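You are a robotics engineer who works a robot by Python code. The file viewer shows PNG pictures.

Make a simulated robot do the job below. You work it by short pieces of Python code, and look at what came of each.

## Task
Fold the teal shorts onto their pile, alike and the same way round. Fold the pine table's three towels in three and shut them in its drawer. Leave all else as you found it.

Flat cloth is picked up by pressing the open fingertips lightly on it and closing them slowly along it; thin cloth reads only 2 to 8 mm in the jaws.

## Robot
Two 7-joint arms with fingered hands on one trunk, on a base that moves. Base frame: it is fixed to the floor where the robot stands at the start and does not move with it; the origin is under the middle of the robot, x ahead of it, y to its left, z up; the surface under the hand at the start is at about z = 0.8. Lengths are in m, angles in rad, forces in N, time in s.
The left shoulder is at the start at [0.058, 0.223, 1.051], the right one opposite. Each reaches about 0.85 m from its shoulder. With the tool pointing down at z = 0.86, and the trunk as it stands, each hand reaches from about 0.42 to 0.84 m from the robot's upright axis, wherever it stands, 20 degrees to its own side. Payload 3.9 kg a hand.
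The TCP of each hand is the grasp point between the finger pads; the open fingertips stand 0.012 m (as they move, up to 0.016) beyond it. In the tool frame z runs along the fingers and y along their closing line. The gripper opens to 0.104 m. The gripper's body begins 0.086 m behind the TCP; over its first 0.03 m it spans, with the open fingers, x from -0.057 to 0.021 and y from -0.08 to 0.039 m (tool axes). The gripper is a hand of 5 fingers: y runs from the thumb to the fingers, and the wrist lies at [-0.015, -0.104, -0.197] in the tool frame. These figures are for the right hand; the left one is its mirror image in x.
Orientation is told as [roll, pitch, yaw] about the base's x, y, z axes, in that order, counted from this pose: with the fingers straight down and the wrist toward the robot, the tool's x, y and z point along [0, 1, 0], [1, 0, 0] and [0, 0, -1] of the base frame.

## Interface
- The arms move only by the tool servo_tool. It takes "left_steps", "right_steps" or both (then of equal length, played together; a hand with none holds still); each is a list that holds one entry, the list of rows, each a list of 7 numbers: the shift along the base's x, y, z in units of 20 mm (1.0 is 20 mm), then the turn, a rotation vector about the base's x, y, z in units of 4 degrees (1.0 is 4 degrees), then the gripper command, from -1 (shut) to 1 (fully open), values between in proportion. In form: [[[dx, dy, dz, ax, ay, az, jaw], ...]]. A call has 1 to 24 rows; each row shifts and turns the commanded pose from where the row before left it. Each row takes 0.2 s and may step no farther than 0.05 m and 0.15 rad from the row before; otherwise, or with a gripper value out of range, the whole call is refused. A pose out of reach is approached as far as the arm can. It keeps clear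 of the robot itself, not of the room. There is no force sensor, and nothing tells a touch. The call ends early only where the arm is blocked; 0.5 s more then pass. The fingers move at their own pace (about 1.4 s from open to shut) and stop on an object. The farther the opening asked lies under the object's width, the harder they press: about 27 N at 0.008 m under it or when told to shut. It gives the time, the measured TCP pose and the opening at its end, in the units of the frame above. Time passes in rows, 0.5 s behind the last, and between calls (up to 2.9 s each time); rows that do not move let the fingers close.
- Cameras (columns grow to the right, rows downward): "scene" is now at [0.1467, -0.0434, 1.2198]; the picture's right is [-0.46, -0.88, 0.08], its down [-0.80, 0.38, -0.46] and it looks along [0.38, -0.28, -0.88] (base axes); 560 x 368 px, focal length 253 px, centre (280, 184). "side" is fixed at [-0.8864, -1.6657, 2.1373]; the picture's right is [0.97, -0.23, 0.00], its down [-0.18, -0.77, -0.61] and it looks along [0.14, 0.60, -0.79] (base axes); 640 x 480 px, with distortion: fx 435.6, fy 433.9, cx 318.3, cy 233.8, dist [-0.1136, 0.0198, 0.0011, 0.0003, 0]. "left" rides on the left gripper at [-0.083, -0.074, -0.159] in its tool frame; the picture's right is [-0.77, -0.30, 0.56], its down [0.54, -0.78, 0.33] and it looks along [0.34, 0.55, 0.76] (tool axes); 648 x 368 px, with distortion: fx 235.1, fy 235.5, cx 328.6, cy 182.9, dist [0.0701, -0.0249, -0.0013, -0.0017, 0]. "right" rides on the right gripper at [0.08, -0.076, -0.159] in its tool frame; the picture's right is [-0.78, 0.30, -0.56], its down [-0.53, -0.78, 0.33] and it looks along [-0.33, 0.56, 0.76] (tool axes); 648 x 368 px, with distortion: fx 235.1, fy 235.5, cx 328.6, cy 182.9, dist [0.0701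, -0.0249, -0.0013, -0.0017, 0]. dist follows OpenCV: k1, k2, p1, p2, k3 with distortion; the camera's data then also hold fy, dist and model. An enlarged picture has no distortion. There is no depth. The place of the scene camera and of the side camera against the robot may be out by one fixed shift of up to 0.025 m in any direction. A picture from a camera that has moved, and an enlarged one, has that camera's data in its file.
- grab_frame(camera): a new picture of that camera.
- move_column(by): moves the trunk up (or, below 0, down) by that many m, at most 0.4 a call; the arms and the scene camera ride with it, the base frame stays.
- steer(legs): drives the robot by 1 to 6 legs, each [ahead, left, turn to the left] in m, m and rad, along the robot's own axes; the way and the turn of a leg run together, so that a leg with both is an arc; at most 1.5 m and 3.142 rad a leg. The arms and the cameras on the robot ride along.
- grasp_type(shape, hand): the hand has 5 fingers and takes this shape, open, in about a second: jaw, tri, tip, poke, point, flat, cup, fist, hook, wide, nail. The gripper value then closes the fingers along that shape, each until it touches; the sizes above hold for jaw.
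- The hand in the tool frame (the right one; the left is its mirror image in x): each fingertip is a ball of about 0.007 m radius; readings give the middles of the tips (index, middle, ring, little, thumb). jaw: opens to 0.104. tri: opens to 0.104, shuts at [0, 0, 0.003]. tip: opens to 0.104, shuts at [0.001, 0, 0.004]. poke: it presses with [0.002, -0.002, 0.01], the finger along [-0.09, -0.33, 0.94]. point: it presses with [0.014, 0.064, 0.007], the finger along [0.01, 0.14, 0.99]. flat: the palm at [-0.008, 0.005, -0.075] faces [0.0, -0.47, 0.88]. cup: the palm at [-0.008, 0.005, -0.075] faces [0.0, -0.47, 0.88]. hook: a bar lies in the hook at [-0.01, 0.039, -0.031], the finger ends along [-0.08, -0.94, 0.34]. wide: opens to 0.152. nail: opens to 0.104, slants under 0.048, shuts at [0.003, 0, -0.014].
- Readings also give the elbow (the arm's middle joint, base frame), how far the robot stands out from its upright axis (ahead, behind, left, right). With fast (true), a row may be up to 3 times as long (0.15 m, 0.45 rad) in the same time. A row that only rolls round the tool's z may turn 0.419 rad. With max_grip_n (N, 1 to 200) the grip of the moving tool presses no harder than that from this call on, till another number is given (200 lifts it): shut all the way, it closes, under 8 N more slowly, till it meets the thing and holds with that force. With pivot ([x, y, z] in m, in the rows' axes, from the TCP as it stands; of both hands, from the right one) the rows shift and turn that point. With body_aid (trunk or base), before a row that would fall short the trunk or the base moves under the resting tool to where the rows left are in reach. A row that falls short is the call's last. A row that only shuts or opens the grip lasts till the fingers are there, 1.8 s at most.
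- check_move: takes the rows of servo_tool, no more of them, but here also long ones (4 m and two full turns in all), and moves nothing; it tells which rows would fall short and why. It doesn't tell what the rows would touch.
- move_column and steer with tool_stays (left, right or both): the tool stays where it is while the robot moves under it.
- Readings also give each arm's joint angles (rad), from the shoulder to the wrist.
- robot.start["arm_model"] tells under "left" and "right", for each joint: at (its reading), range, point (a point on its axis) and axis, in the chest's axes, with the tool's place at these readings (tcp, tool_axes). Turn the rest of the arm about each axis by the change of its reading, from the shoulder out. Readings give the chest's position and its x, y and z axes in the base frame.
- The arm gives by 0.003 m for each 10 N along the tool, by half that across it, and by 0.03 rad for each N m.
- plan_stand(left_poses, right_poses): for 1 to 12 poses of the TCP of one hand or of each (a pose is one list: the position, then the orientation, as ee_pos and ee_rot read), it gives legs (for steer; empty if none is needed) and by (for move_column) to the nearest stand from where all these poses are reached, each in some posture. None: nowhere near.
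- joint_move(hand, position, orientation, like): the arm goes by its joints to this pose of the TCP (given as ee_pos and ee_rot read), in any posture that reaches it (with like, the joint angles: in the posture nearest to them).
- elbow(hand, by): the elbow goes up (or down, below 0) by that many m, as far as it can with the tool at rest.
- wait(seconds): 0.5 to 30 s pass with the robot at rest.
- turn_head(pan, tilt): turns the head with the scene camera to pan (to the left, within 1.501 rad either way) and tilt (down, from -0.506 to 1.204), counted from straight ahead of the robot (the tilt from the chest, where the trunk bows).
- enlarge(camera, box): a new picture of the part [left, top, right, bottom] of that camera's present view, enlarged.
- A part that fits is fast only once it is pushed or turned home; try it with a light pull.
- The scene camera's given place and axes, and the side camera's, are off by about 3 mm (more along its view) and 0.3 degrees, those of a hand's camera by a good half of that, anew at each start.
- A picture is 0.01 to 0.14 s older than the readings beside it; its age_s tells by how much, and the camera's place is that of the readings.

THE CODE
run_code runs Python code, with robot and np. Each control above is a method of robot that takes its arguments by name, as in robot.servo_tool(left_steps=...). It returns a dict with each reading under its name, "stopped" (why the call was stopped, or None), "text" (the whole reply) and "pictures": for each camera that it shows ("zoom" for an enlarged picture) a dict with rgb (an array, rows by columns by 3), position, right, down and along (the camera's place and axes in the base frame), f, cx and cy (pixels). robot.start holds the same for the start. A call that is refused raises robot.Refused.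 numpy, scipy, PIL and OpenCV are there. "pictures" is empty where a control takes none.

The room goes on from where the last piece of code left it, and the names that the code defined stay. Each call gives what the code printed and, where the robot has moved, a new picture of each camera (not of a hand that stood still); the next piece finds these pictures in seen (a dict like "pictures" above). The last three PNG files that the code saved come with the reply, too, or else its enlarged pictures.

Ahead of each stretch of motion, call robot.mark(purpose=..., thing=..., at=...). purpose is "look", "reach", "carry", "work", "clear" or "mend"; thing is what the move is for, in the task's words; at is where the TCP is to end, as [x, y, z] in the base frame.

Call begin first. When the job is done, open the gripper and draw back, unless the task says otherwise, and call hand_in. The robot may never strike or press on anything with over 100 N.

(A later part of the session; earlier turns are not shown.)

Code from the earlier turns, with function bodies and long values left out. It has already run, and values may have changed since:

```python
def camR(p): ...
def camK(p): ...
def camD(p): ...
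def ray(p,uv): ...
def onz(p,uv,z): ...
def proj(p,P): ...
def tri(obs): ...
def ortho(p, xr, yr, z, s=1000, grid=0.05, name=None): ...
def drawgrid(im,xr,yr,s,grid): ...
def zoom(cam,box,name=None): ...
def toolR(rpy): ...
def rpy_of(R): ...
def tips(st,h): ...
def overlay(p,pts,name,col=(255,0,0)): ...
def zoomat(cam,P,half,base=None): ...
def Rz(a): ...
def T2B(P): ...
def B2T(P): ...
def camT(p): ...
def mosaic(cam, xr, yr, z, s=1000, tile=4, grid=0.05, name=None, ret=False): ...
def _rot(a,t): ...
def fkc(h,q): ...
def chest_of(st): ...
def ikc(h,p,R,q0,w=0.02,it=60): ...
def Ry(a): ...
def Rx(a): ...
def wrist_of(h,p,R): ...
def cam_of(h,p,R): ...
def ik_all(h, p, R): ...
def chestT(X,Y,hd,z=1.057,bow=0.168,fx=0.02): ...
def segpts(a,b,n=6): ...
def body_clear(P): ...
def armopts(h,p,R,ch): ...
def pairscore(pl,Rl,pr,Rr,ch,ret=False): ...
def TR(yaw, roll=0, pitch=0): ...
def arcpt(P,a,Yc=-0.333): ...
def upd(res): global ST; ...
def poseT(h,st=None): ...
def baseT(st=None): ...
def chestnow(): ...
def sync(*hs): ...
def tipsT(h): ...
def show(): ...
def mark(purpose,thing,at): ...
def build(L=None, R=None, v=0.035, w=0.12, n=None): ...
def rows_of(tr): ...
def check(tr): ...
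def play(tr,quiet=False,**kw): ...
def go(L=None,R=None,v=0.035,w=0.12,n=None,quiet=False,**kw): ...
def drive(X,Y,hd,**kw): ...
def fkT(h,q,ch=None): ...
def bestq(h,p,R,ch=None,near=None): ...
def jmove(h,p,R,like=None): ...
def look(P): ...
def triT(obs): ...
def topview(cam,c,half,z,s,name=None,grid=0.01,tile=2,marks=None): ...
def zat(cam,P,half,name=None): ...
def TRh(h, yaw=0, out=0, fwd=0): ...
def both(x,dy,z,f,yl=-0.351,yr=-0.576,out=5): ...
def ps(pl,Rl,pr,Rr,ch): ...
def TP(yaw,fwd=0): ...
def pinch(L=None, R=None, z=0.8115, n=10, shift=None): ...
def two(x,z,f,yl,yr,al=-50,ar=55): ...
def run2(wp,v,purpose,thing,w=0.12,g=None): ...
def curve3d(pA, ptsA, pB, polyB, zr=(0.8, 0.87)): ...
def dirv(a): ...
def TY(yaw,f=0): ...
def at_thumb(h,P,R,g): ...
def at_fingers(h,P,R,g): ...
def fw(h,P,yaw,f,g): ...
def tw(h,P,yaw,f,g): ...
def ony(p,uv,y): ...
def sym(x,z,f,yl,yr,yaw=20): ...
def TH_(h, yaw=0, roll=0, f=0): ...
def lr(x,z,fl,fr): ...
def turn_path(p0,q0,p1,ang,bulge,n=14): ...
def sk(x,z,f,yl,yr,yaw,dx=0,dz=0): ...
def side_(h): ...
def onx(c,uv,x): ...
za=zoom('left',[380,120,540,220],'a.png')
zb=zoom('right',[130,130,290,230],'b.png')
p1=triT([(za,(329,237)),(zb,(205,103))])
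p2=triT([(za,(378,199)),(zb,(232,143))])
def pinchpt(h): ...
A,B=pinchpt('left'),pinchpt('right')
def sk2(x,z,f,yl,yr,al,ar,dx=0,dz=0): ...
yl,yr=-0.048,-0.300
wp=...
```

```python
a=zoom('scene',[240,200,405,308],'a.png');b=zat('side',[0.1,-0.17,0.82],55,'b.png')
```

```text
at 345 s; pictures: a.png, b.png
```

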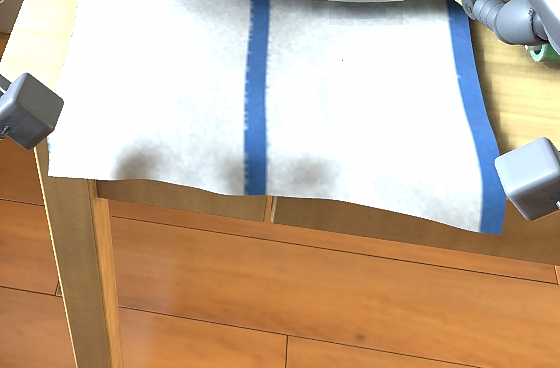

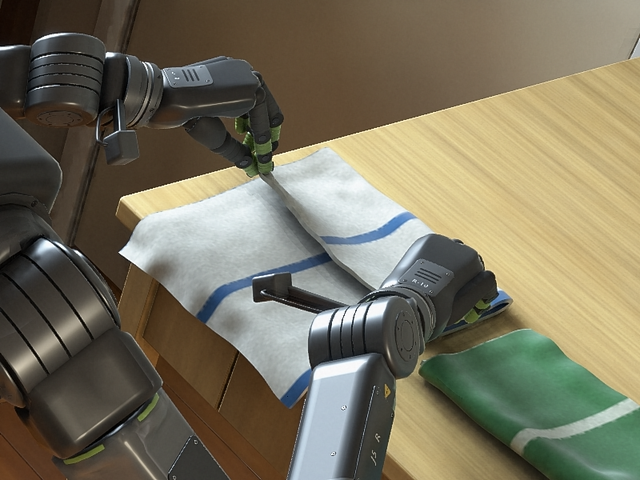

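```python
print(triT([(a,(48,176)),(b,(119,252))]));print(triT([(a,(501,234)),(b,(290,408))]));print(triT([(a,(255,195)),(b,(201,319))]))
```

```text
(array([-0.0145, -0.043 ,  0.7674]), [array([-1.4,  2.1]), array([ 1.6, -0.3])])
(array([-0.0186, -0.3175,  0.781 ]), [array([-1.3,  3.6]), array([ 2.4, -1. ])])
(array([-0.0146, -0.1749,  0.7792]), [array([-1.4,  3. ]), array([ 2.1, -0.7])])
at 345 s; pictures: none, as the robot has not moved
```

```python
def side_(h):
    s=-1 if h=='left' else 1;y0=-0.048 if h=='left' else -0.300;y=-0.061 if h=='left' else -0.299;a0=20 if h=='left' else 25
    return [([0.117,y0,0.831],TY(a0*s,41),0.0),([0.112,y0,0.834],TY(a0*s,41),0.03),([0.092,y0,0.840],TY(a0*s,42),0.045),([0.05,(y0+y)/2,0.853],TY(20*s,44),0.058),tw(h,[-0.03,y,0.826],19*s,47,0.07),tw(h,[-0.053,y,0.787],18*s,51,0.08),tw(h,[-0.04,y,0.748],18*s,56,0.08)]
tr=build(L=side_('left'),R=side_('right'),v=[0.007,0.01,0.012,0.022,0.028,0.022,0.018]);c=check(tr)
if 'fall short' not in c['text']:
    mark('reach','white towel',tr['right'][0][-1]);play(tr)
    mosaic('scene',(-0.1,0.3),(-0.40,0.05),0.81,s=1800,tile=3,name='c.png');a=zat('right',[-0.02,-0.08,0.77],90,'a.png');b=zat('left',[-0.02,-0.28,0.77],90,'b.png')
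```

```text
check: every row is in reach
left fingertips at the last pose, as now bent (base frame): [[0.256, 0.019, 0.789], [0.259, 0.035, 0.789], [0.254, 0.054, 0.789], [0.247, 0.07, 0.797], [0.251, 0.026, 0.782]]
right fingertips at the last pose, as now bent (base frame): [[0.297, -0.184, 0.797], [0.304, -0.197, 0.795], [0.305, -0.215, 0.793], [0.304, -0.232, 0.801], [0.289, -0.193, 0.787]]
left [-0.0171 -0.0684  0.789 ] [  0.5 -55.8 -18.5] w 0.08 err [-0.0001  0.0001  0.0006] q [-0.044, 0.513, -0.428, 2.243, -0.733, -0.374, 1.049] elb [-0.47  0.19  0.76]
right [-0.0166 -0.2905  0.7891] [ -0.1 -55.9  18.2] w 0.081 err [0.0004 0.0011 0.0007] q [-0.037, 0.45, -0.443, 2.236, -0.702, -0.375, 0.965] elb [-0.47 -0.55  0.76]
base -0.48 -0.186 -0.4 chest [-0.463 -0.187  1.057] bow 0.166 t 348.7 stopped None
at 349 s; pictures: scene, right, left, side, c.png, a.png, b.png
```

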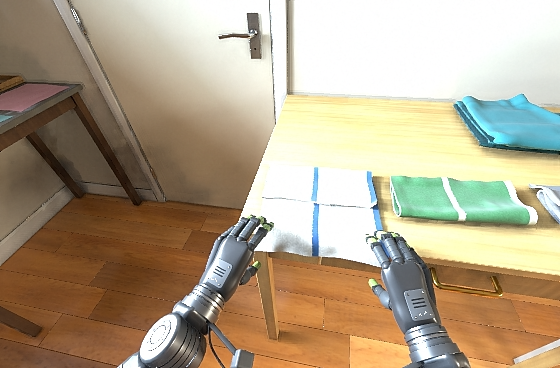

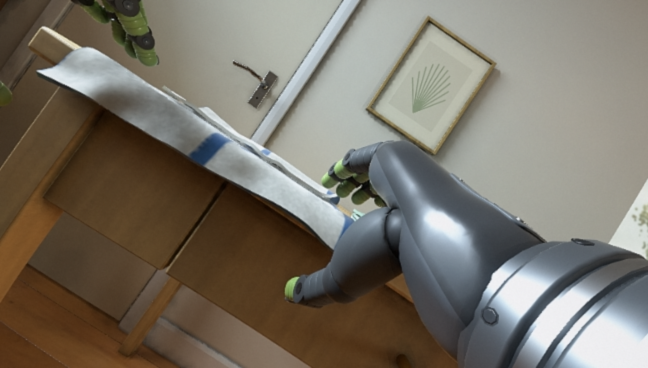

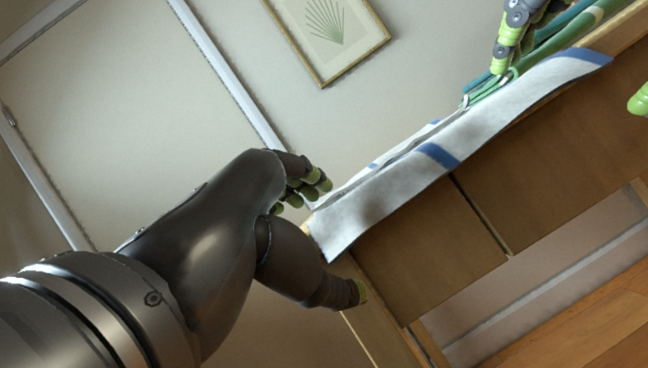

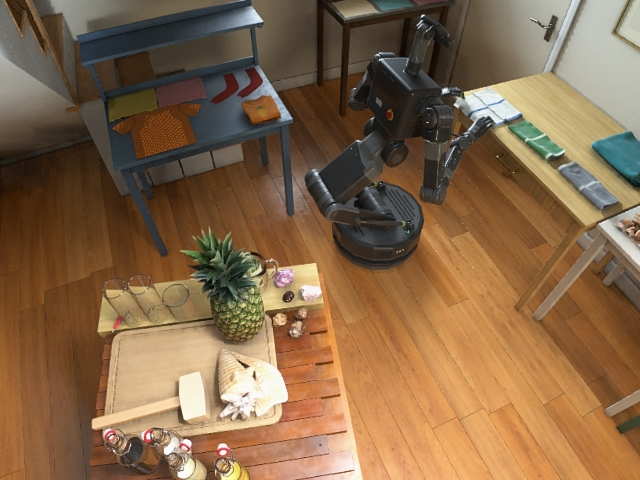

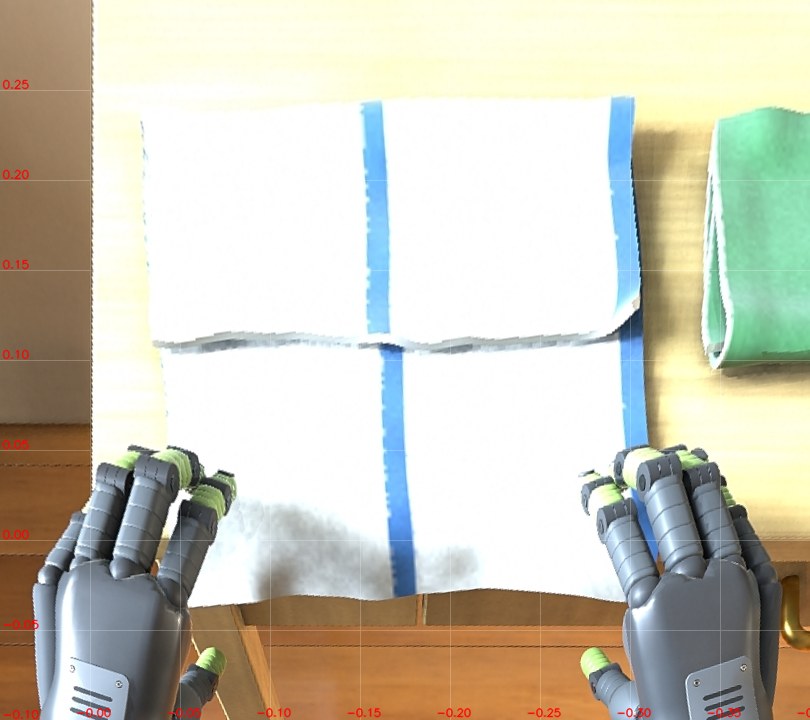

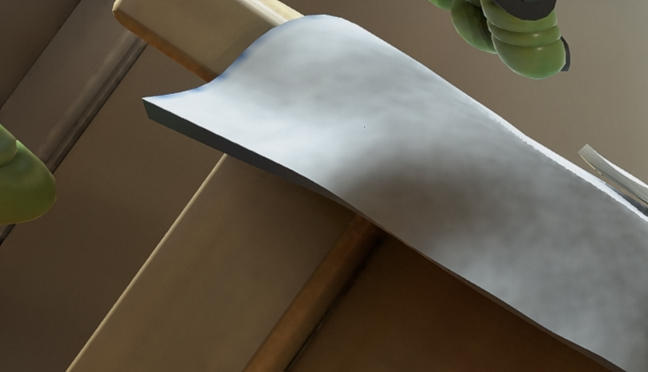

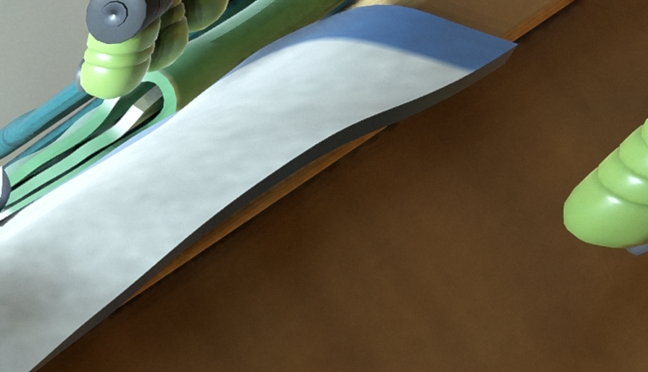

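```python
pl=robot.grab_frame(camera='left')['pictures']['left'];pr=robot.grab_frame(camera='right')['pictures']['right']
cl=triT([(a,(143,98)),(pl,(328,263))]);cr=triT([(b,(473,69)),(pr,(334,249))]);print(cl,cr)
yl,yr=-0.064,-0.299
L=[tw('left',P,-18,56,g) for P,g in [([-0.008,yl,0.750],0.076),([-0.009,yl,0.764],0.062),([-0.016,yl,0.776],0.048),([-0.021,yl,0.791],0.024),([-0.021,yl,0.806],0.0),([-0.021,yl,0.807],0.0)]]
R=[tw('right',P,18,56,g) for P,g in [([-0.010,yr,0.757],0.072),([-0.008,yr,0.769],0.058),([-0.014,yr,0.779],0.046),([-0.016,yr,0.792],0.024),([-0.015,yr,0.806],0.0),([-0.015,yr,0.807],0.0)]]
if abs(cl[0][0]+0.018)<0.008 and abs(cr[0][0]+0.02)<0.008:
    mark('reach','white towel',R[-1][0]);go(L=L,R=R,v=[0.013,0.007,0.007,0.007,0.006,0.0004])
    zat('right',poseT('left')[0],60,'a.png');zat('left',poseT('right')[0],60,'b.png');zoom('scene',[220,170,430,308],'c.png')
```

```text
(array([-0.0213, -0.0514,  0.7727]), [array([-1. ,  0.7]), array([-0.1, -0.3])]) (array([-0.0236, -0.3045,  0.783 ]), [array([-2.4, -2.1]), array([-0.4,  0.7])])
left [-0.0191 -0.0646  0.8148] [  0.5 -55.8 -18.5] w 0.0 err [ 0.0001 -0.0001  0.0006] q [-0.002, 0.581, -0.45, 2.314, -0.651, -0.464, 1.025] elb [-0.45  0.21  0.77]
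right [-0.0132 -0.2978  0.8143] [ -0.1 -55.9  18.2] w 0.0 err [0.     0.0007 0.0001] q [0.021, 0.527, -0.464, 2.295, -0.618, -0.466, 0.956] elb [-0.45 -0.57  0.76]
base -0.48 -0.186 -0.4 chest [-0.463 -0.187  1.058] bow 0.165 t 351.5 stopped None
at 352 s; pictures: scene, right, left, side, a.png, b.png, c.png
```

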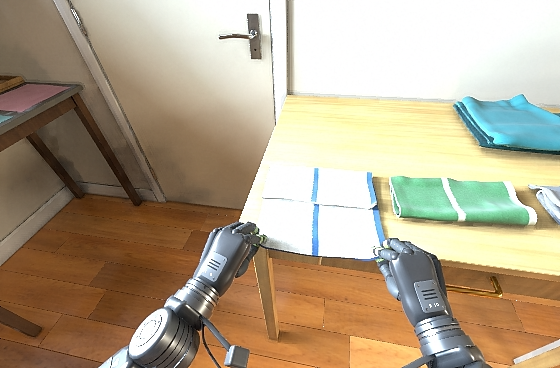

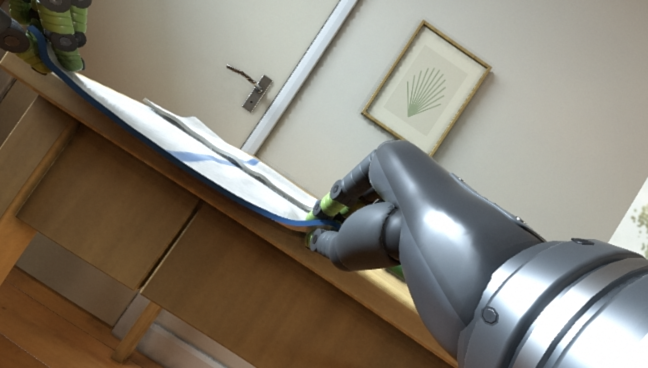

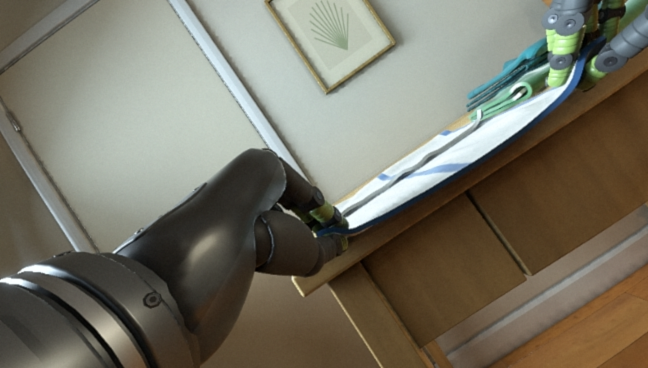

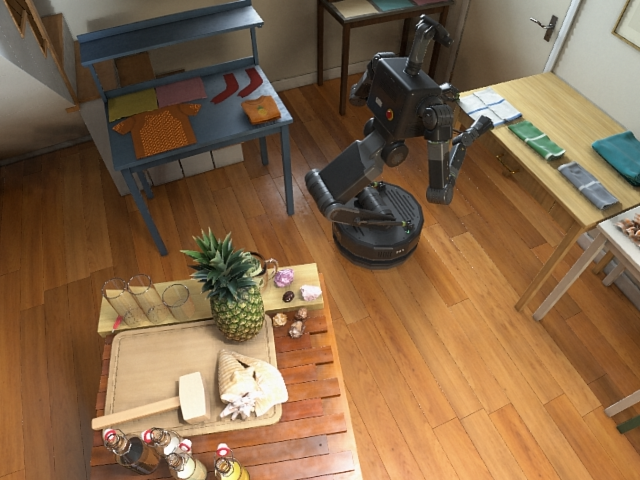

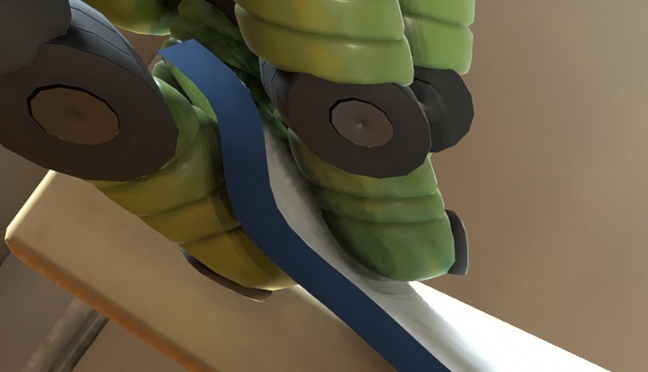

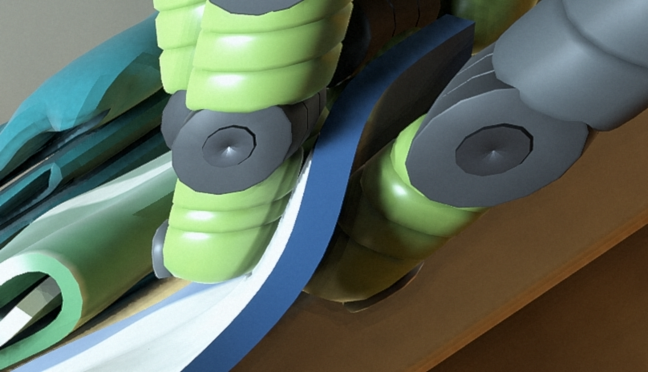

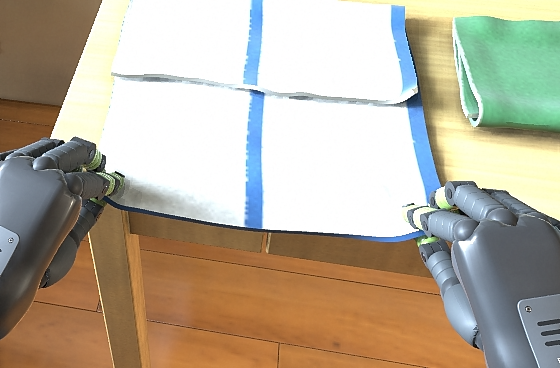

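```python
wp=[sk(-0.008,0.834,50,-0.063,-0.296,19,-0.003),sk(0.028,0.874,36,-0.060,-0.293,20,-0.002,0.002),sk(0.092,0.903,18,-0.056,-0.289,22,0,0.004),sk(0.152,0.884,2,-0.052,-0.285,23,0.002,0.003),sk(0.192,0.846,-14,-0.050,-0.283,24,0.004)]
run2(wp,[0.012,0.018,0.02,0.02,0.014],'work','white towel')
mosaic('scene',(0.0,0.3),(-0.40,0.05),0.82,s=1800,tile=3,name='b.png');zat('side',[0.15,-0.17,0.82],45,'c.png')
```

```text
check: every row is in reach
left fingertips at the last pose, as now bent (base frame): [[0.458, 0.076, 0.841], [0.461, 0.093, 0.842], [0.463, 0.11, 0.846], [0.471, 0.122, 0.857], [0.448, 0.087, 0.846]]
right fingertips at the last pose, as now bent (base frame): [[0.49, -0.14, 0.84], [0.497, -0.156, 0.842], [0.505, -0.171, 0.846], [0.517, -0.181, 0.858], [0.482, -0.154, 0.845]]
left [ 0.1975 -0.0507  0.846 ] [ -0.4  14.1 -24.4] w 0.0 err [ 0.0015 -0.0007 -0.    ] q [1.471, 0.274, -0.874, 0.963, 0.953, -1.492, 0.07] elb [-0.11  0.11  0.98]
right [ 0.1892 -0.2818  0.846 ] [ 0.5 13.9 24.3] w 0.0 err [0.0012 0.0012 0.    ] q [1.44, 0.192, -0.822, 0.993, 0.862, -1.529, 0.131] elb [-0.11 -0.46  0.97]
base -0.48 -0.186 -0.4 chest [-0.458 -0.187  1.057] bow 0.169 t 355.9 stopped None
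at 356 s; pictures: scene, right, left, side, b.png, c.png
```

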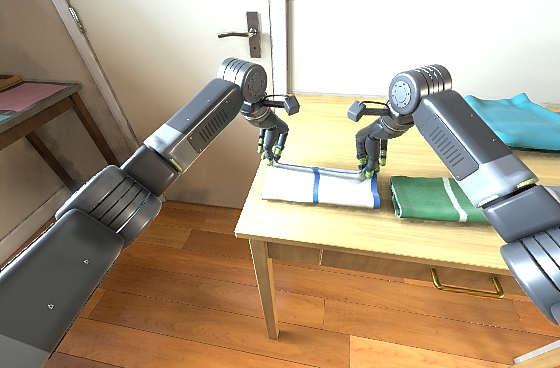

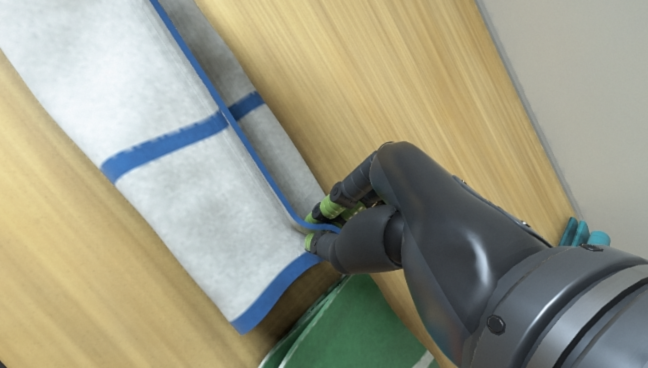

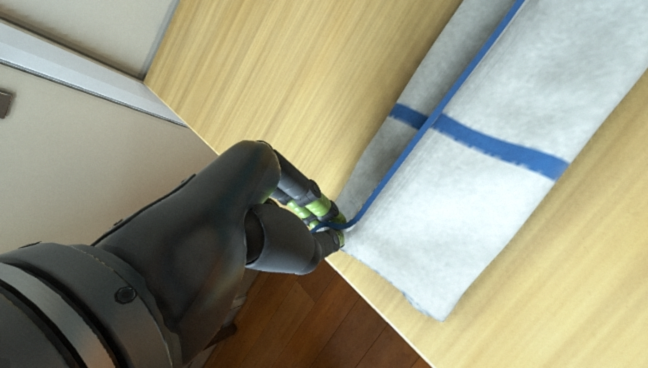

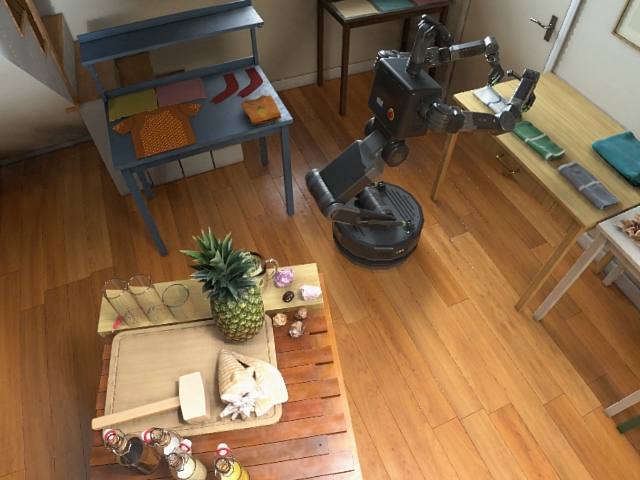

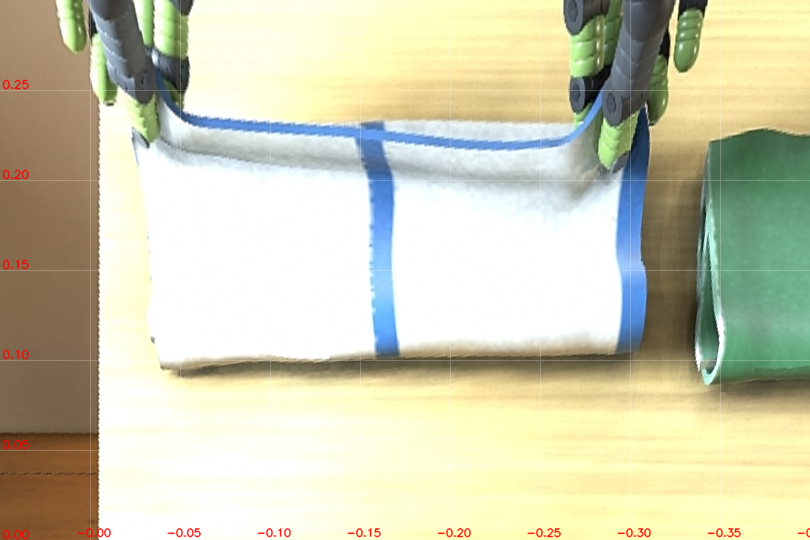

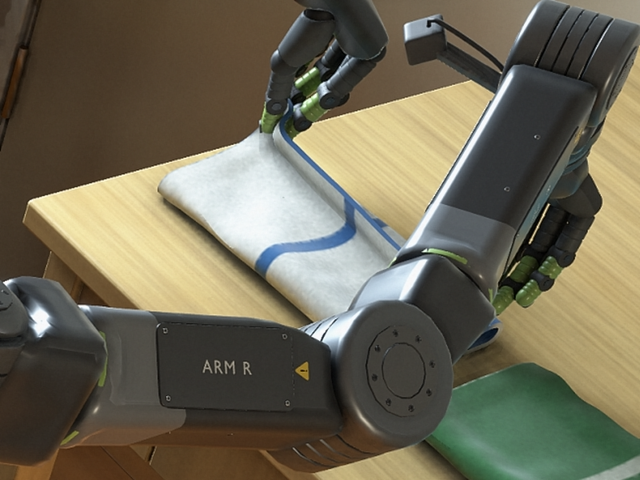

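```python
rel=[sk(0.214,0.848,-10,-0.050,-0.283,24,0.003),sk(0.242,0.849,-4,-0.050,-0.283,24,0.003),sk(0.256,0.87,2,-0.052,-0.285,24,0.002)]
gs=[0.045,0.055,0.06]
L=[a+(g,) for (a,b),g in zip(rel,gs)]+[([0.23,-0.06,0.92],TY(-24,10),0.06),([0.20,-0.06,0.94],TY(-24,14),0.06),([0.18,-0.06,0.945],TY(-24,16),0.06),([0.17,-0.06,0.945],TY(-24,16),0.06)]
R=[b+(g,) for (a,b),g in zip(rel,gs)]+[([0.17,-0.37,0.92],TY(16,20),0.055),([-0.01,-0.46,0.875],TY(6,44),0.05),([-0.075,-0.475,0.775],TY(0,63),0.042),([-0.055,-0.475,0.728],TY(0,73),0.04)]
tr=build(L=L,R=R,v=[0.008,0.012,0.016,0.035,0.04,0.035,0.02]);c=check(tr)
t2=build(R=R+[([-0.003,-0.475,0.722],TY(0,74),0.04),([-0.35,-0.475,0.722],TY(0,74),0.04)],v=0.04);c=check(t2)
```

```text
check: every row is in reach
left fingertips at the last pose, as now bent (base frame): [[0.437, 0.061, 0.942], [0.441, 0.077, 0.942], [0.44, 0.095, 0.945], [0.442, 0.109, 0.958], [0.427, 0.072, 0.94]]
right fingertips at the last pose, as now bent (base frame): [[0.289, -0.372, 0.731], [0.291, -0.389, 0.728], [0.29, -0.407, 0.728], [0.282, -0.424, 0.733], [0.286, -0.38, 0.718]]
check: every row is in reach
right fingertips at the last pose, as now bent (base frame): [[-0.002, -0.424, 0.725], [0.001, -0.442, 0.722], [-0.001, -0.459, 0.721], [-0.009, -0.476, 0.726], [-0.004, -0.433, 0.711]]
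at 356 s; pictures: scene, side
```

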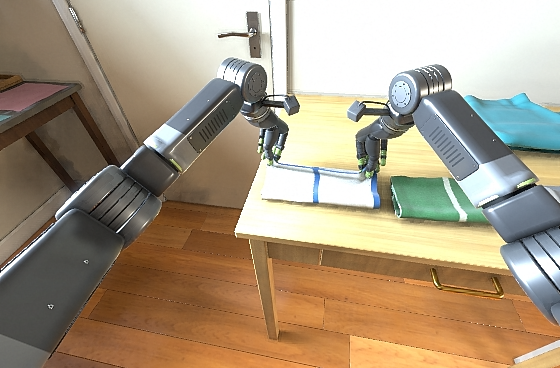

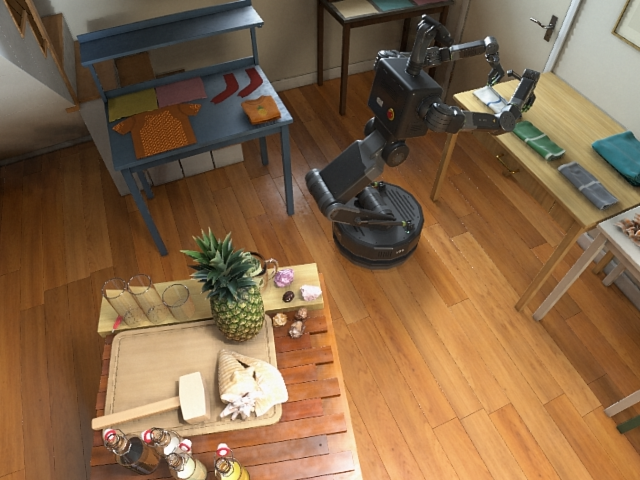

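```python
mark('clear','white towel',R[3][0]);go(L=L[:4],R=R[:4],v=[0.008,0.012,0.016,0.035],quiet=True)
im=mosaic('scene',(0.0,0.3),(-0.40,0.05),0.82,s=1800,tile=3,name='b.png');zat('side',[0.15,-0.17,0.82],45,'c.png');show()
```

```text
left [ 0.2294 -0.0604  0.9212] [  0.2 -10.1 -24.2] w 0.0591 err [-0.0006 -0.0004  0.0012] q [1.417, 0.401, -0.796, 1.26, 0.892, -1.237, 0.171] elb [-0.13  0.15  0.97]
right [ 0.17   -0.3692  0.9207] [  0.  -20.1  16.4] w 0.0554 err [0.     0.0008 0.0007] q [1.147, 0.632, -0.635, 1.745, 0.712, -1.23, 0.414] elb [-0.19 -0.59  0.92]
base -0.48 -0.186 -0.4 chest [-0.459 -0.188  1.058] bow 0.168 t 359.5 stopped None
at 359 s; pictures: scene, right, left, side, b.png, c.png
```

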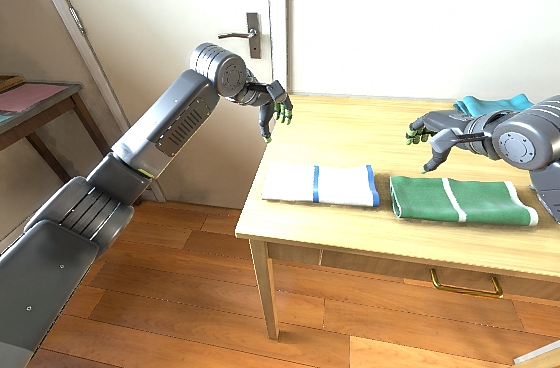

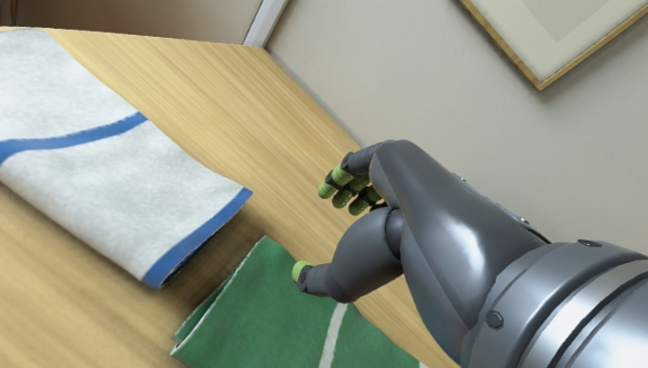

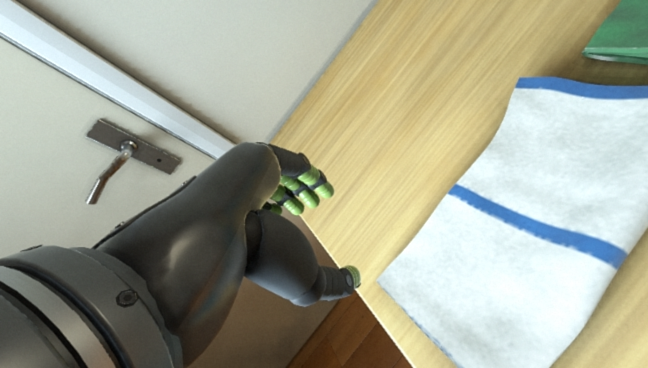

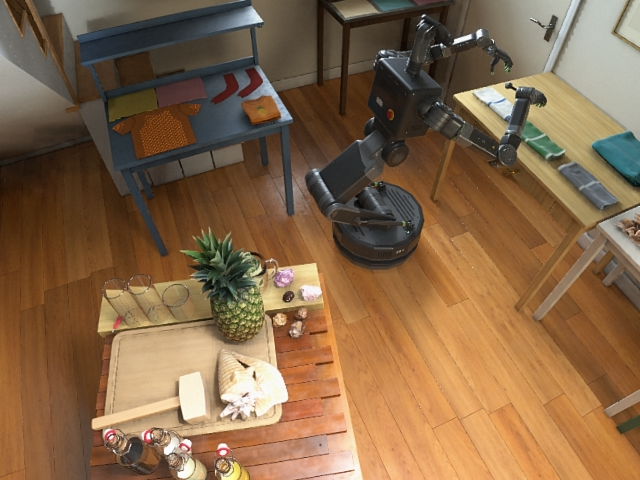

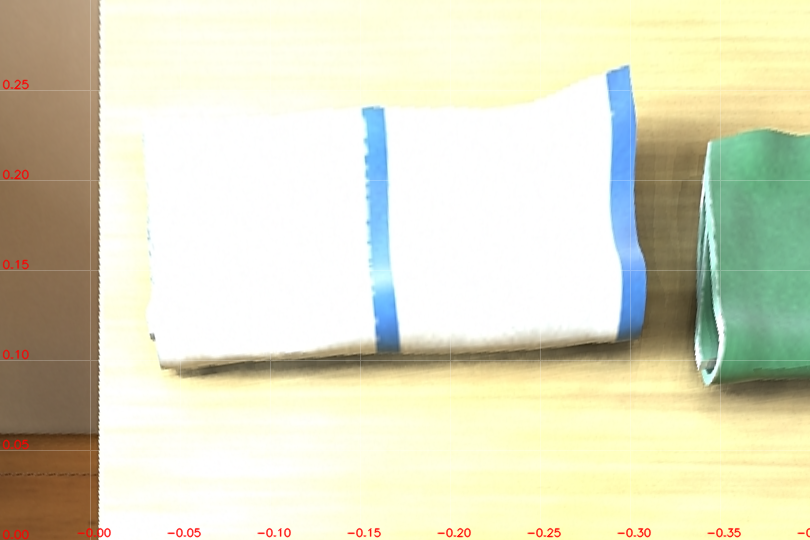

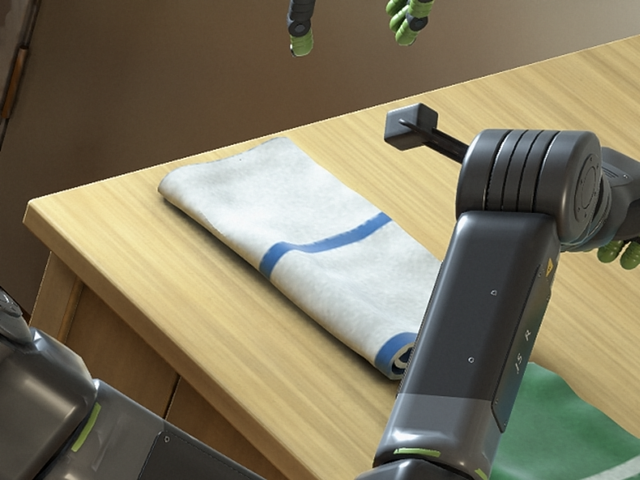

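```python
mark('reach','drawer',[-0.003,-0.475,0.722]);go(R=R[4:],v=[0.04,0.035,0.02])
look([-0.05,-0.45,0.74])
ha=zat('right',[-0.01,-0.492,0.722],130,'a.png');hs=zat('scene',[-0.01,-0.492,0.722],70,'b.png');print(tipsT('right'))
for P in [(-0.010,-0.434,0.7225),(-0.010,-0.549,0.7225),(0.027,-0.433,0.722)]: print(proj(camT(ha),np.array([P])).round(),proj(camT(hs),np.array([P])).round())
```

```text
left [ 0.2292 -0.0599  0.921 ] [  0.2 -10.  -24.2] w 0.0591 err [-0.0008  0.0001  0.001 ] q [1.422, 0.398, -0.796, 1.251, 0.892, -1.237, 0.166] elb [-0.13  0.15  0.97]
right [-0.0544 -0.4746  0.7279] [ -0.2 -72.9   0.2] w 0.0391 err [ 0.0006  0.0004 -0.0001] q [-0.302, -0.079, 0.325, 1.894, -0.51, 0.595, 0.623] elb [-0.55 -0.39  0.75]
base -0.48 -0.186 -0.4 chest [-0.461 -0.187  1.057] bow 0.168 t 363.1 stopped None
[[-0.0435 -0.4686  0.7536]
 [-0.0433 -0.4858  0.7525]
 [-0.0461 -0.5025  0.7545]
 [-0.0576 -0.5177  0.7606]
 [-0.0602 -0.4746  0.7023]]
[[195. 115.]] [[206. 229.]]
[[430. 249.]] [[352. 143.]]
[[174. 113.]] [[170. 192.]]
at 365 s; pictures: scene, right, side, a.png, b.png
```

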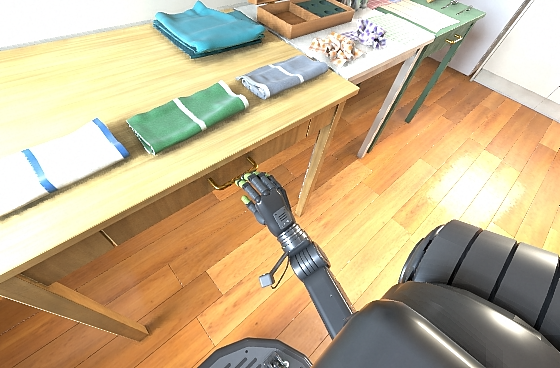

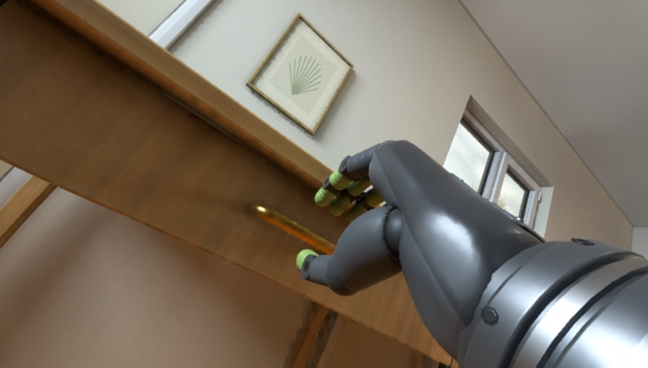

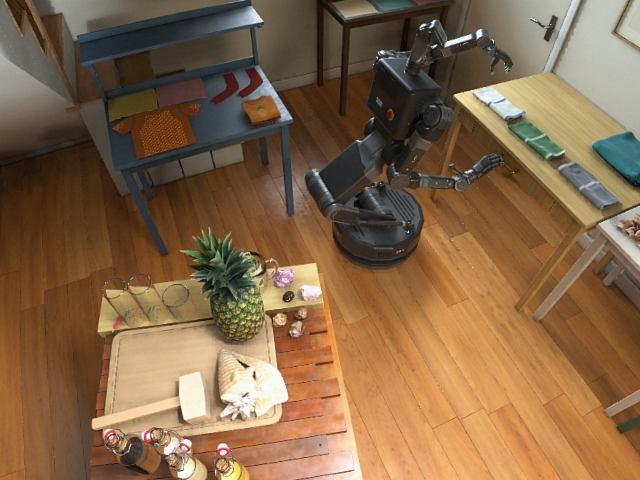

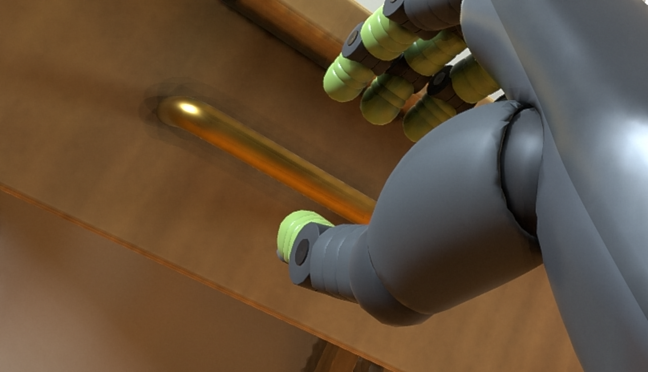

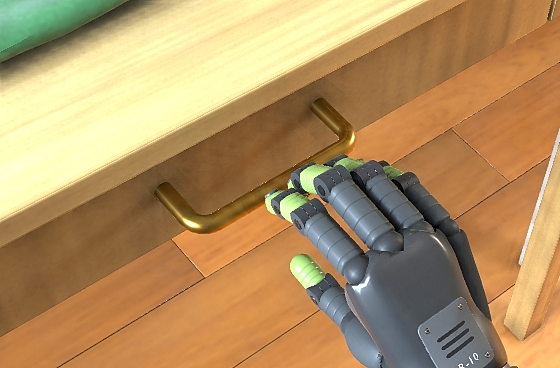

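```python
Rh=TY(0,76)
go(R=[([-0.025,-0.475,0.7225],TY(0,75),0.04),([-0.003,-0.475,0.7215],Rh,0.038),([-0.002,-0.475,0.7215],Rh,0.0),([-0.002,-0.475,0.7214],Rh,0.0)],v=[0.02,0.012,0.0003,0.00005]);print(tipsT('right'))
zat('right',[-0.01,-0.475,0.722],70,'a.png');zat('scene',[-0.01,-0.492,0.722],50,'b.png')
```

```text
left [ 0.2296 -0.0605  0.9212] [  0.2 -10.  -24.2] w 0.0591 err [-0.0004 -0.0005  0.0012] q [1.421, 0.401, -0.794, 1.257, 0.892, -1.239, 0.169] elb [-0.13  0.15  0.97]
right [-0.0007 -0.4753  0.7189] [ -1.2 -76.    1.3] w 0.0073 err [ 0.0013 -0.0003 -0.0025] q [-0.141, -0.014, 0.265, 1.717, -0.372, 0.62, 0.469] elb [-0.5  -0.41  0.73]
base -0.48 -0.186 -0.4 chest [-0.459 -0.188  1.057] bow 0.169 t 368.4 stopped None
[[ 0.0014 -0.4701  0.7219]
 [ 0.0009 -0.4856  0.724 ]
 [ 0.0015 -0.5037  0.7246]
 [-0.0097 -0.518   0.7314]
 [-0.0011 -0.4735  0.7123]]
at 368 s; pictures: scene, right, side, a.png, b.png
```

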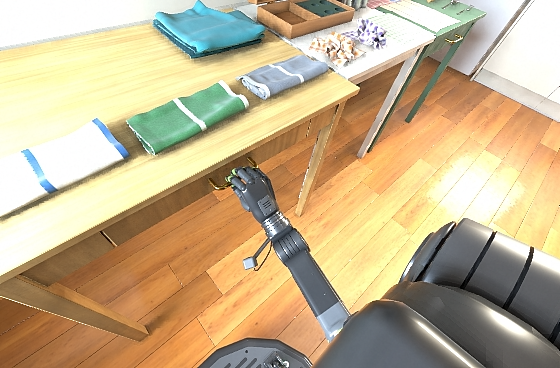

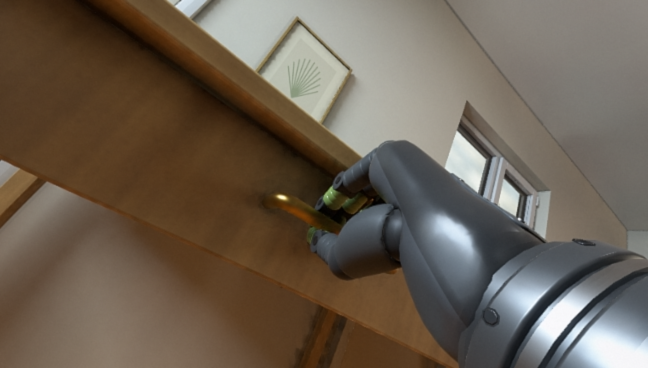

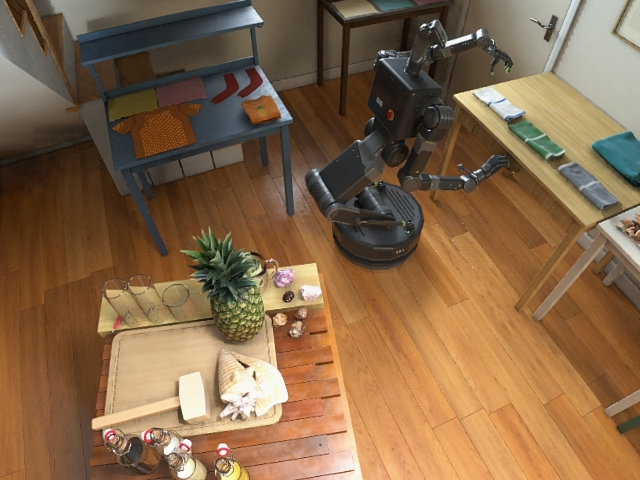

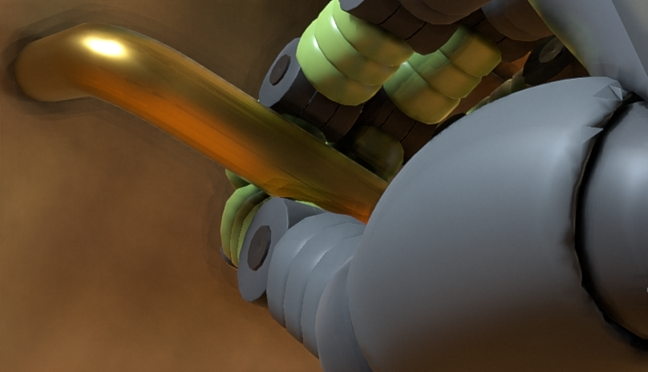

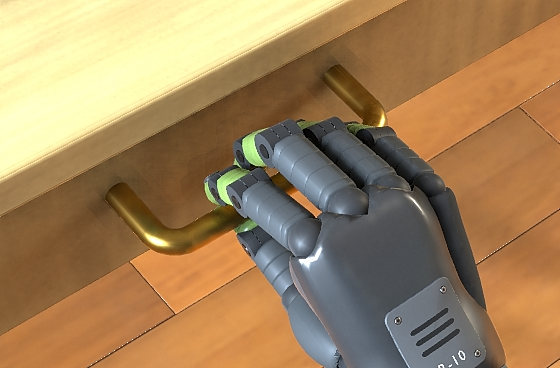

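```python
R=[([-0.02,-0.475,0.7195],Rh,0.0),([-0.22,-0.475,0.7195],Rh,0.0)]
tr=build(R=R,v=[0.007,0.018]);c=check(tr)
if 'fall short' not in c['text']:
    mark('work','drawer',R[-1][0]);play(tr);print(tipsT('right'))
    zat('side',[-0.1,-0.49,0.74],70,'c.png')
```

```text
check: every row is in reach
right fingertips at the last pose, as now bent (base frame): [[0.123, -0.404, 0.722], [0.127, -0.419, 0.724], [0.129, -0.436, 0.726], [0.121, -0.453, 0.732], [0.122, -0.408, 0.713]]
left [ 0.2291 -0.0608  0.9205] [  0.2 -10.  -24.3] w 0.0591 err [-0.0009 -0.0008  0.0005] q [1.419, 0.398, -0.796, 1.25, 0.892, -1.236, 0.166] elb [-0.13  0.15  0.97]
right [-0.2176 -0.4749  0.7182] [ -0.9 -76.3   0.9] w 0.0058 err [ 0.0024  0.0001 -0.0013] q [-0.794, 0.239, 0.072, 1.916, 0.257, 1.014, -0.019] elb [-0.67 -0.49  0.85]
base -0.48 -0.186 -0.4 chest [-0.461 -0.188  1.057] bow 0.167 t 371.7 stopped None
[[-0.2159 -0.4697  0.7215]
 [-0.2161 -0.4852  0.7233]
 [-0.2156 -0.5026  0.724 ]
 [-0.2268 -0.5175  0.7306]
 [-0.218  -0.4731  0.7116]]
at 372 s; pictures: scene, right, side, c.png
```

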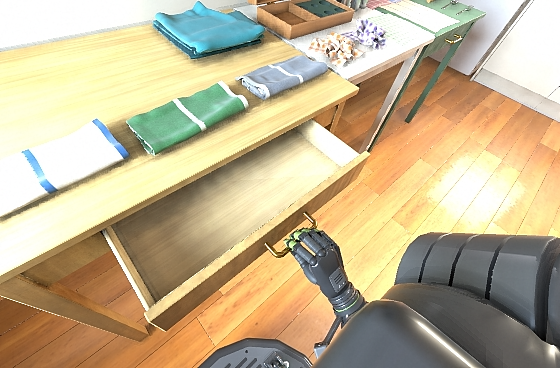

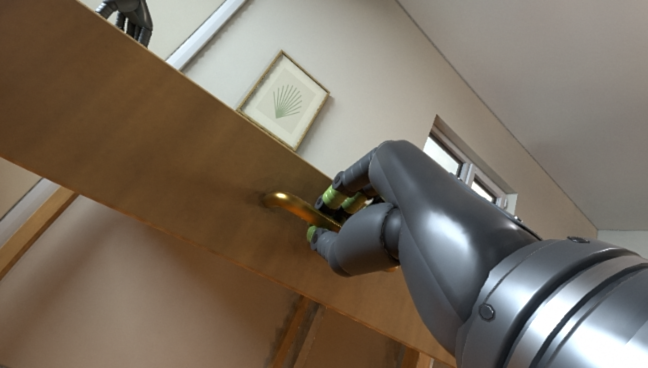

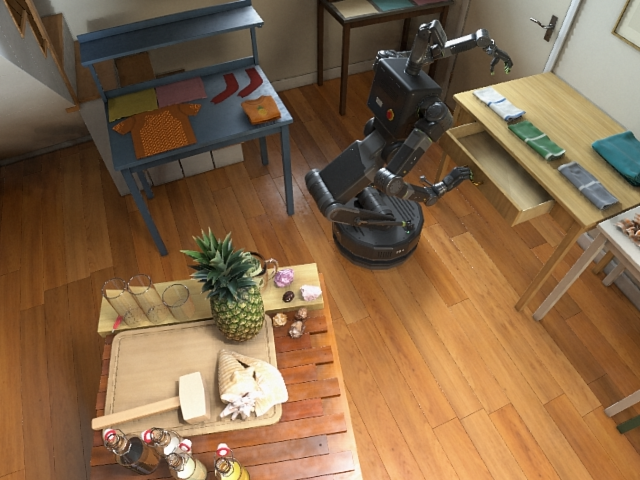

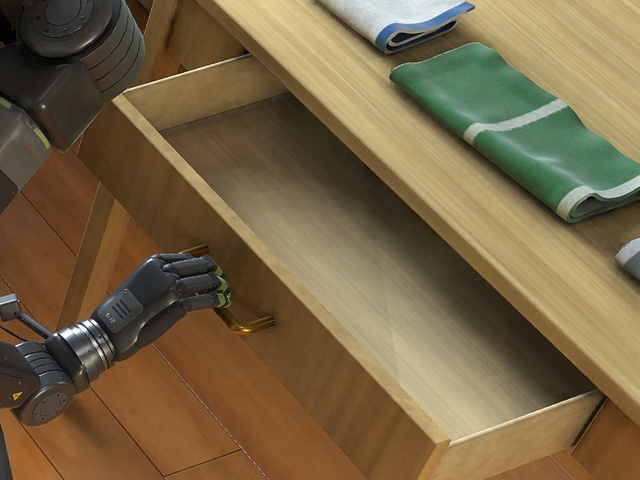

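```python
s1=zat('side',[-0.1,-0.25,0.74],32,'a.png');c1=zoom('scene',[80,210,270,335],'b.png');c2=zoom('scene',[250,100,390,192],'c.png')
```

```text
at 372 s; pictures: a.png, b.png, c.png
```

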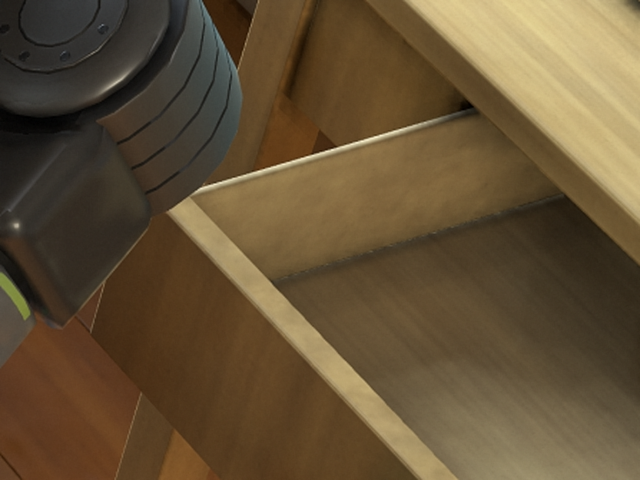

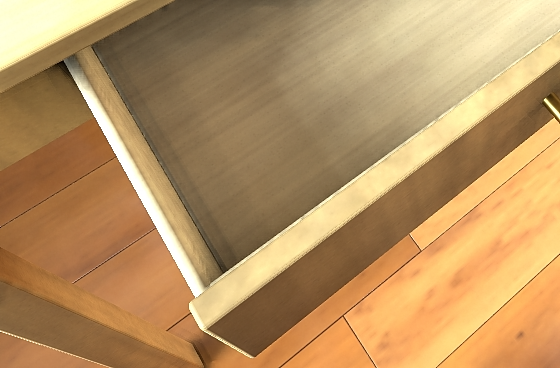

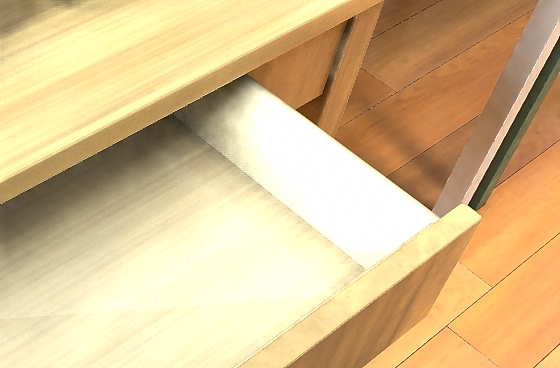

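```python
s2=zat('side',[-0.1,-0.76,0.73],36,'a.png')
```

```text
at 372 s; pictures: a.png
```

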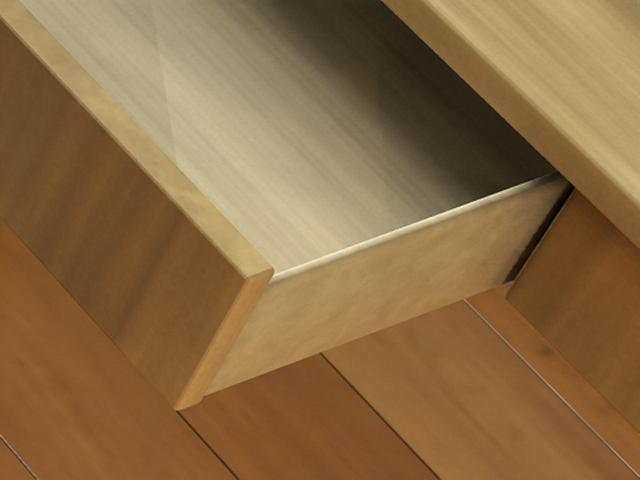

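```python
print('front L top outer',triT([(s1,(167,211)),(c1,(205,331))]))
print('front L top inner',triT([(s1,(190,197)),(c1,(190,303))]))
print('front R top outer',triT([(s2,(247,279)),(c2,(481,217))]))
print('front R top inner',triT([(s2,(273,269)),(c2,(463,205))]))
print('front R bottom',triT([(s2,(176,409)),(c2,(428,314))]))
print('left seam');curve3d(s1,[(275,281),(400,245),(560,196)],c1,[(91,47),(160,163),(224,272),(260,334)],zr=(0.64,0.74))
print('left wall top');curve3d(s1,[(195,194),(330,153),(470,112)],c1,[(60,35),(75,60),(140,178),(205,292)],zr=(0.70,0.80))
print('right wall top');curve3d(s2,[(275,277),(400,232),(555,175)],c2,[(230,62),(247,75),(340,143),(440,217)],zr=(0.70,0.80))
print('right seam',[ony(camT(c2),uv,-0.78).round(3) for uv in [(175,116),(365,268)]])
```

```text
front L top outer (array([-0.1684, -0.1886,  0.7408]), [array([-17.6,   0.4]), array([  2.1, -17.8])])
front L top inner (array([-0.1523, -0.1881,  0.7442]), [array([-13.9,   1. ]), array([  1.3, -13.7])])
front R top outer (array([-0.1898, -0.7893,  0.7757]), [array([ 4.7, -1.8]), array([0.9, 3.4])])
front R top inner (array([-0.1745, -0.7892,  0.7757]), [array([ 2.8, -1.1]), array([0.6, 2.1])])
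front R bottom (array([-0.1902, -0.7908,  0.6717]), [array([ 3.1, -0.9]), array([0.6, 2.1])])
left seam
(275, 281) [-0.0755 -0.1989  0.6714] 0.7
(400, 245) [ 0.0072 -0.1987  0.6693] 0.4
(560, 196) [ 0.1094 -0.2027  0.6736] 24.0
left wall top
(195, 194) [-0.1455 -0.1937  0.7486] 0.6
(330, 153) [-0.061  -0.1939  0.7493] 0.3
(470, 112) [ 0.0283 -0.1946  0.7493] 0.4
right wall top
(275, 277) [-0.1645 -0.7854  0.76  ] 0.0
(400, 232) [-0.0848 -0.7862  0.76  ] 1.3
(555, 175) [ 0.0177 -0.7862  0.7593] 1.1
right seam [array([-0.359, -0.78 ,  0.73 ]), array([-0.54 , -0.78 ,  0.696])]
at 372 s; pictures: none, as the robot has not moved
```

```python
print('front L',onz(camT(c1),(205,331),0.776).round(3),onz(camT(c1),(190,303),0.776).round(3))
for z in (0.67,0.675,0.68,0.685,0.69):
    print(z,'Lseam scene',[onz(camT(c1),uv,z).round(3)[:2] for uv in [(91,47),(224,272)]],'side',[onz(camT(s1),uv,z).round(3)[:2] for uv in [(275,281),(560,196)]],'Rseam',[onz(camT(c2),uv,z).round(3)[:2] for uv in [(175,116),(365,268)]])
for z in (0.75,0.755,0.76): print(z,'L wall',[onz(camT(c1),uv,z).round(3)[:2] for uv in [(65,63),(77,58),(205,292)]],[onz(camT(s1),uv,z).round(3)[:2] for uv in [(195,194),(470,112)]])
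```

```text
front L [-0.188 -0.189  0.776] [-0.17  -0.189  0.776]
0.67 Lseam scene [array([ 0.089, -0.198]), array([-0.128, -0.199])] side [array([-0.074, -0.198]), array([ 0.113, -0.199])] Rseam [array([ 0.084, -0.791]), array([-0.129, -0.791])]
0.675 Lseam scene [array([ 0.085, -0.199]), array([-0.13 , -0.199])] side [array([-0.079, -0.202]), array([ 0.108, -0.204])] Rseam [array([ 0.081, -0.787]), array([-0.131, -0.786])]
0.68 Lseam scene [array([ 0.082, -0.199]), array([-0.132, -0.2  ])] side [array([-0.083, -0.207]), array([ 0.103, -0.209])] Rseam [array([ 0.077, -0.782]), array([-0.133, -0.781])]
0.685 Lseam scene [array([ 0.078, -0.2  ]), array([-0.134, -0.2  ])] side [array([-0.088, -0.211]), array([ 0.097, -0.213])] Rseam [array([ 0.073, -0.777]), array([-0.134, -0.776])]
0.69 Lseam scene [array([ 0.074, -0.2  ]), array([-0.135, -0.201])] side [array([-0.093, -0.216]), array([ 0.092, -0.218])] Rseam [array([ 0.07 , -0.772]), array([-0.136, -0.772])]
0.75 L wall [array([ 0.027, -0.189]), array([ 0.026, -0.196]), array([-0.161, -0.194])] [array([-0.147, -0.195]), array([ 0.028, -0.195])]
0.755 L wall [array([ 0.023, -0.19 ]), array([ 0.022, -0.197]), array([-0.163, -0.194])] [array([-0.151, -0.2  ]), array([ 0.022, -0.2  ])]
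0.76 L wall [array([ 0.02 , -0.191]), array([ 0.019, -0.198]), array([-0.164, -0.195])] [array([-0.156, -0.205]), array([ 0.017, -0.205])]
at 372 s; pictures: none, as the robot has not moved
```

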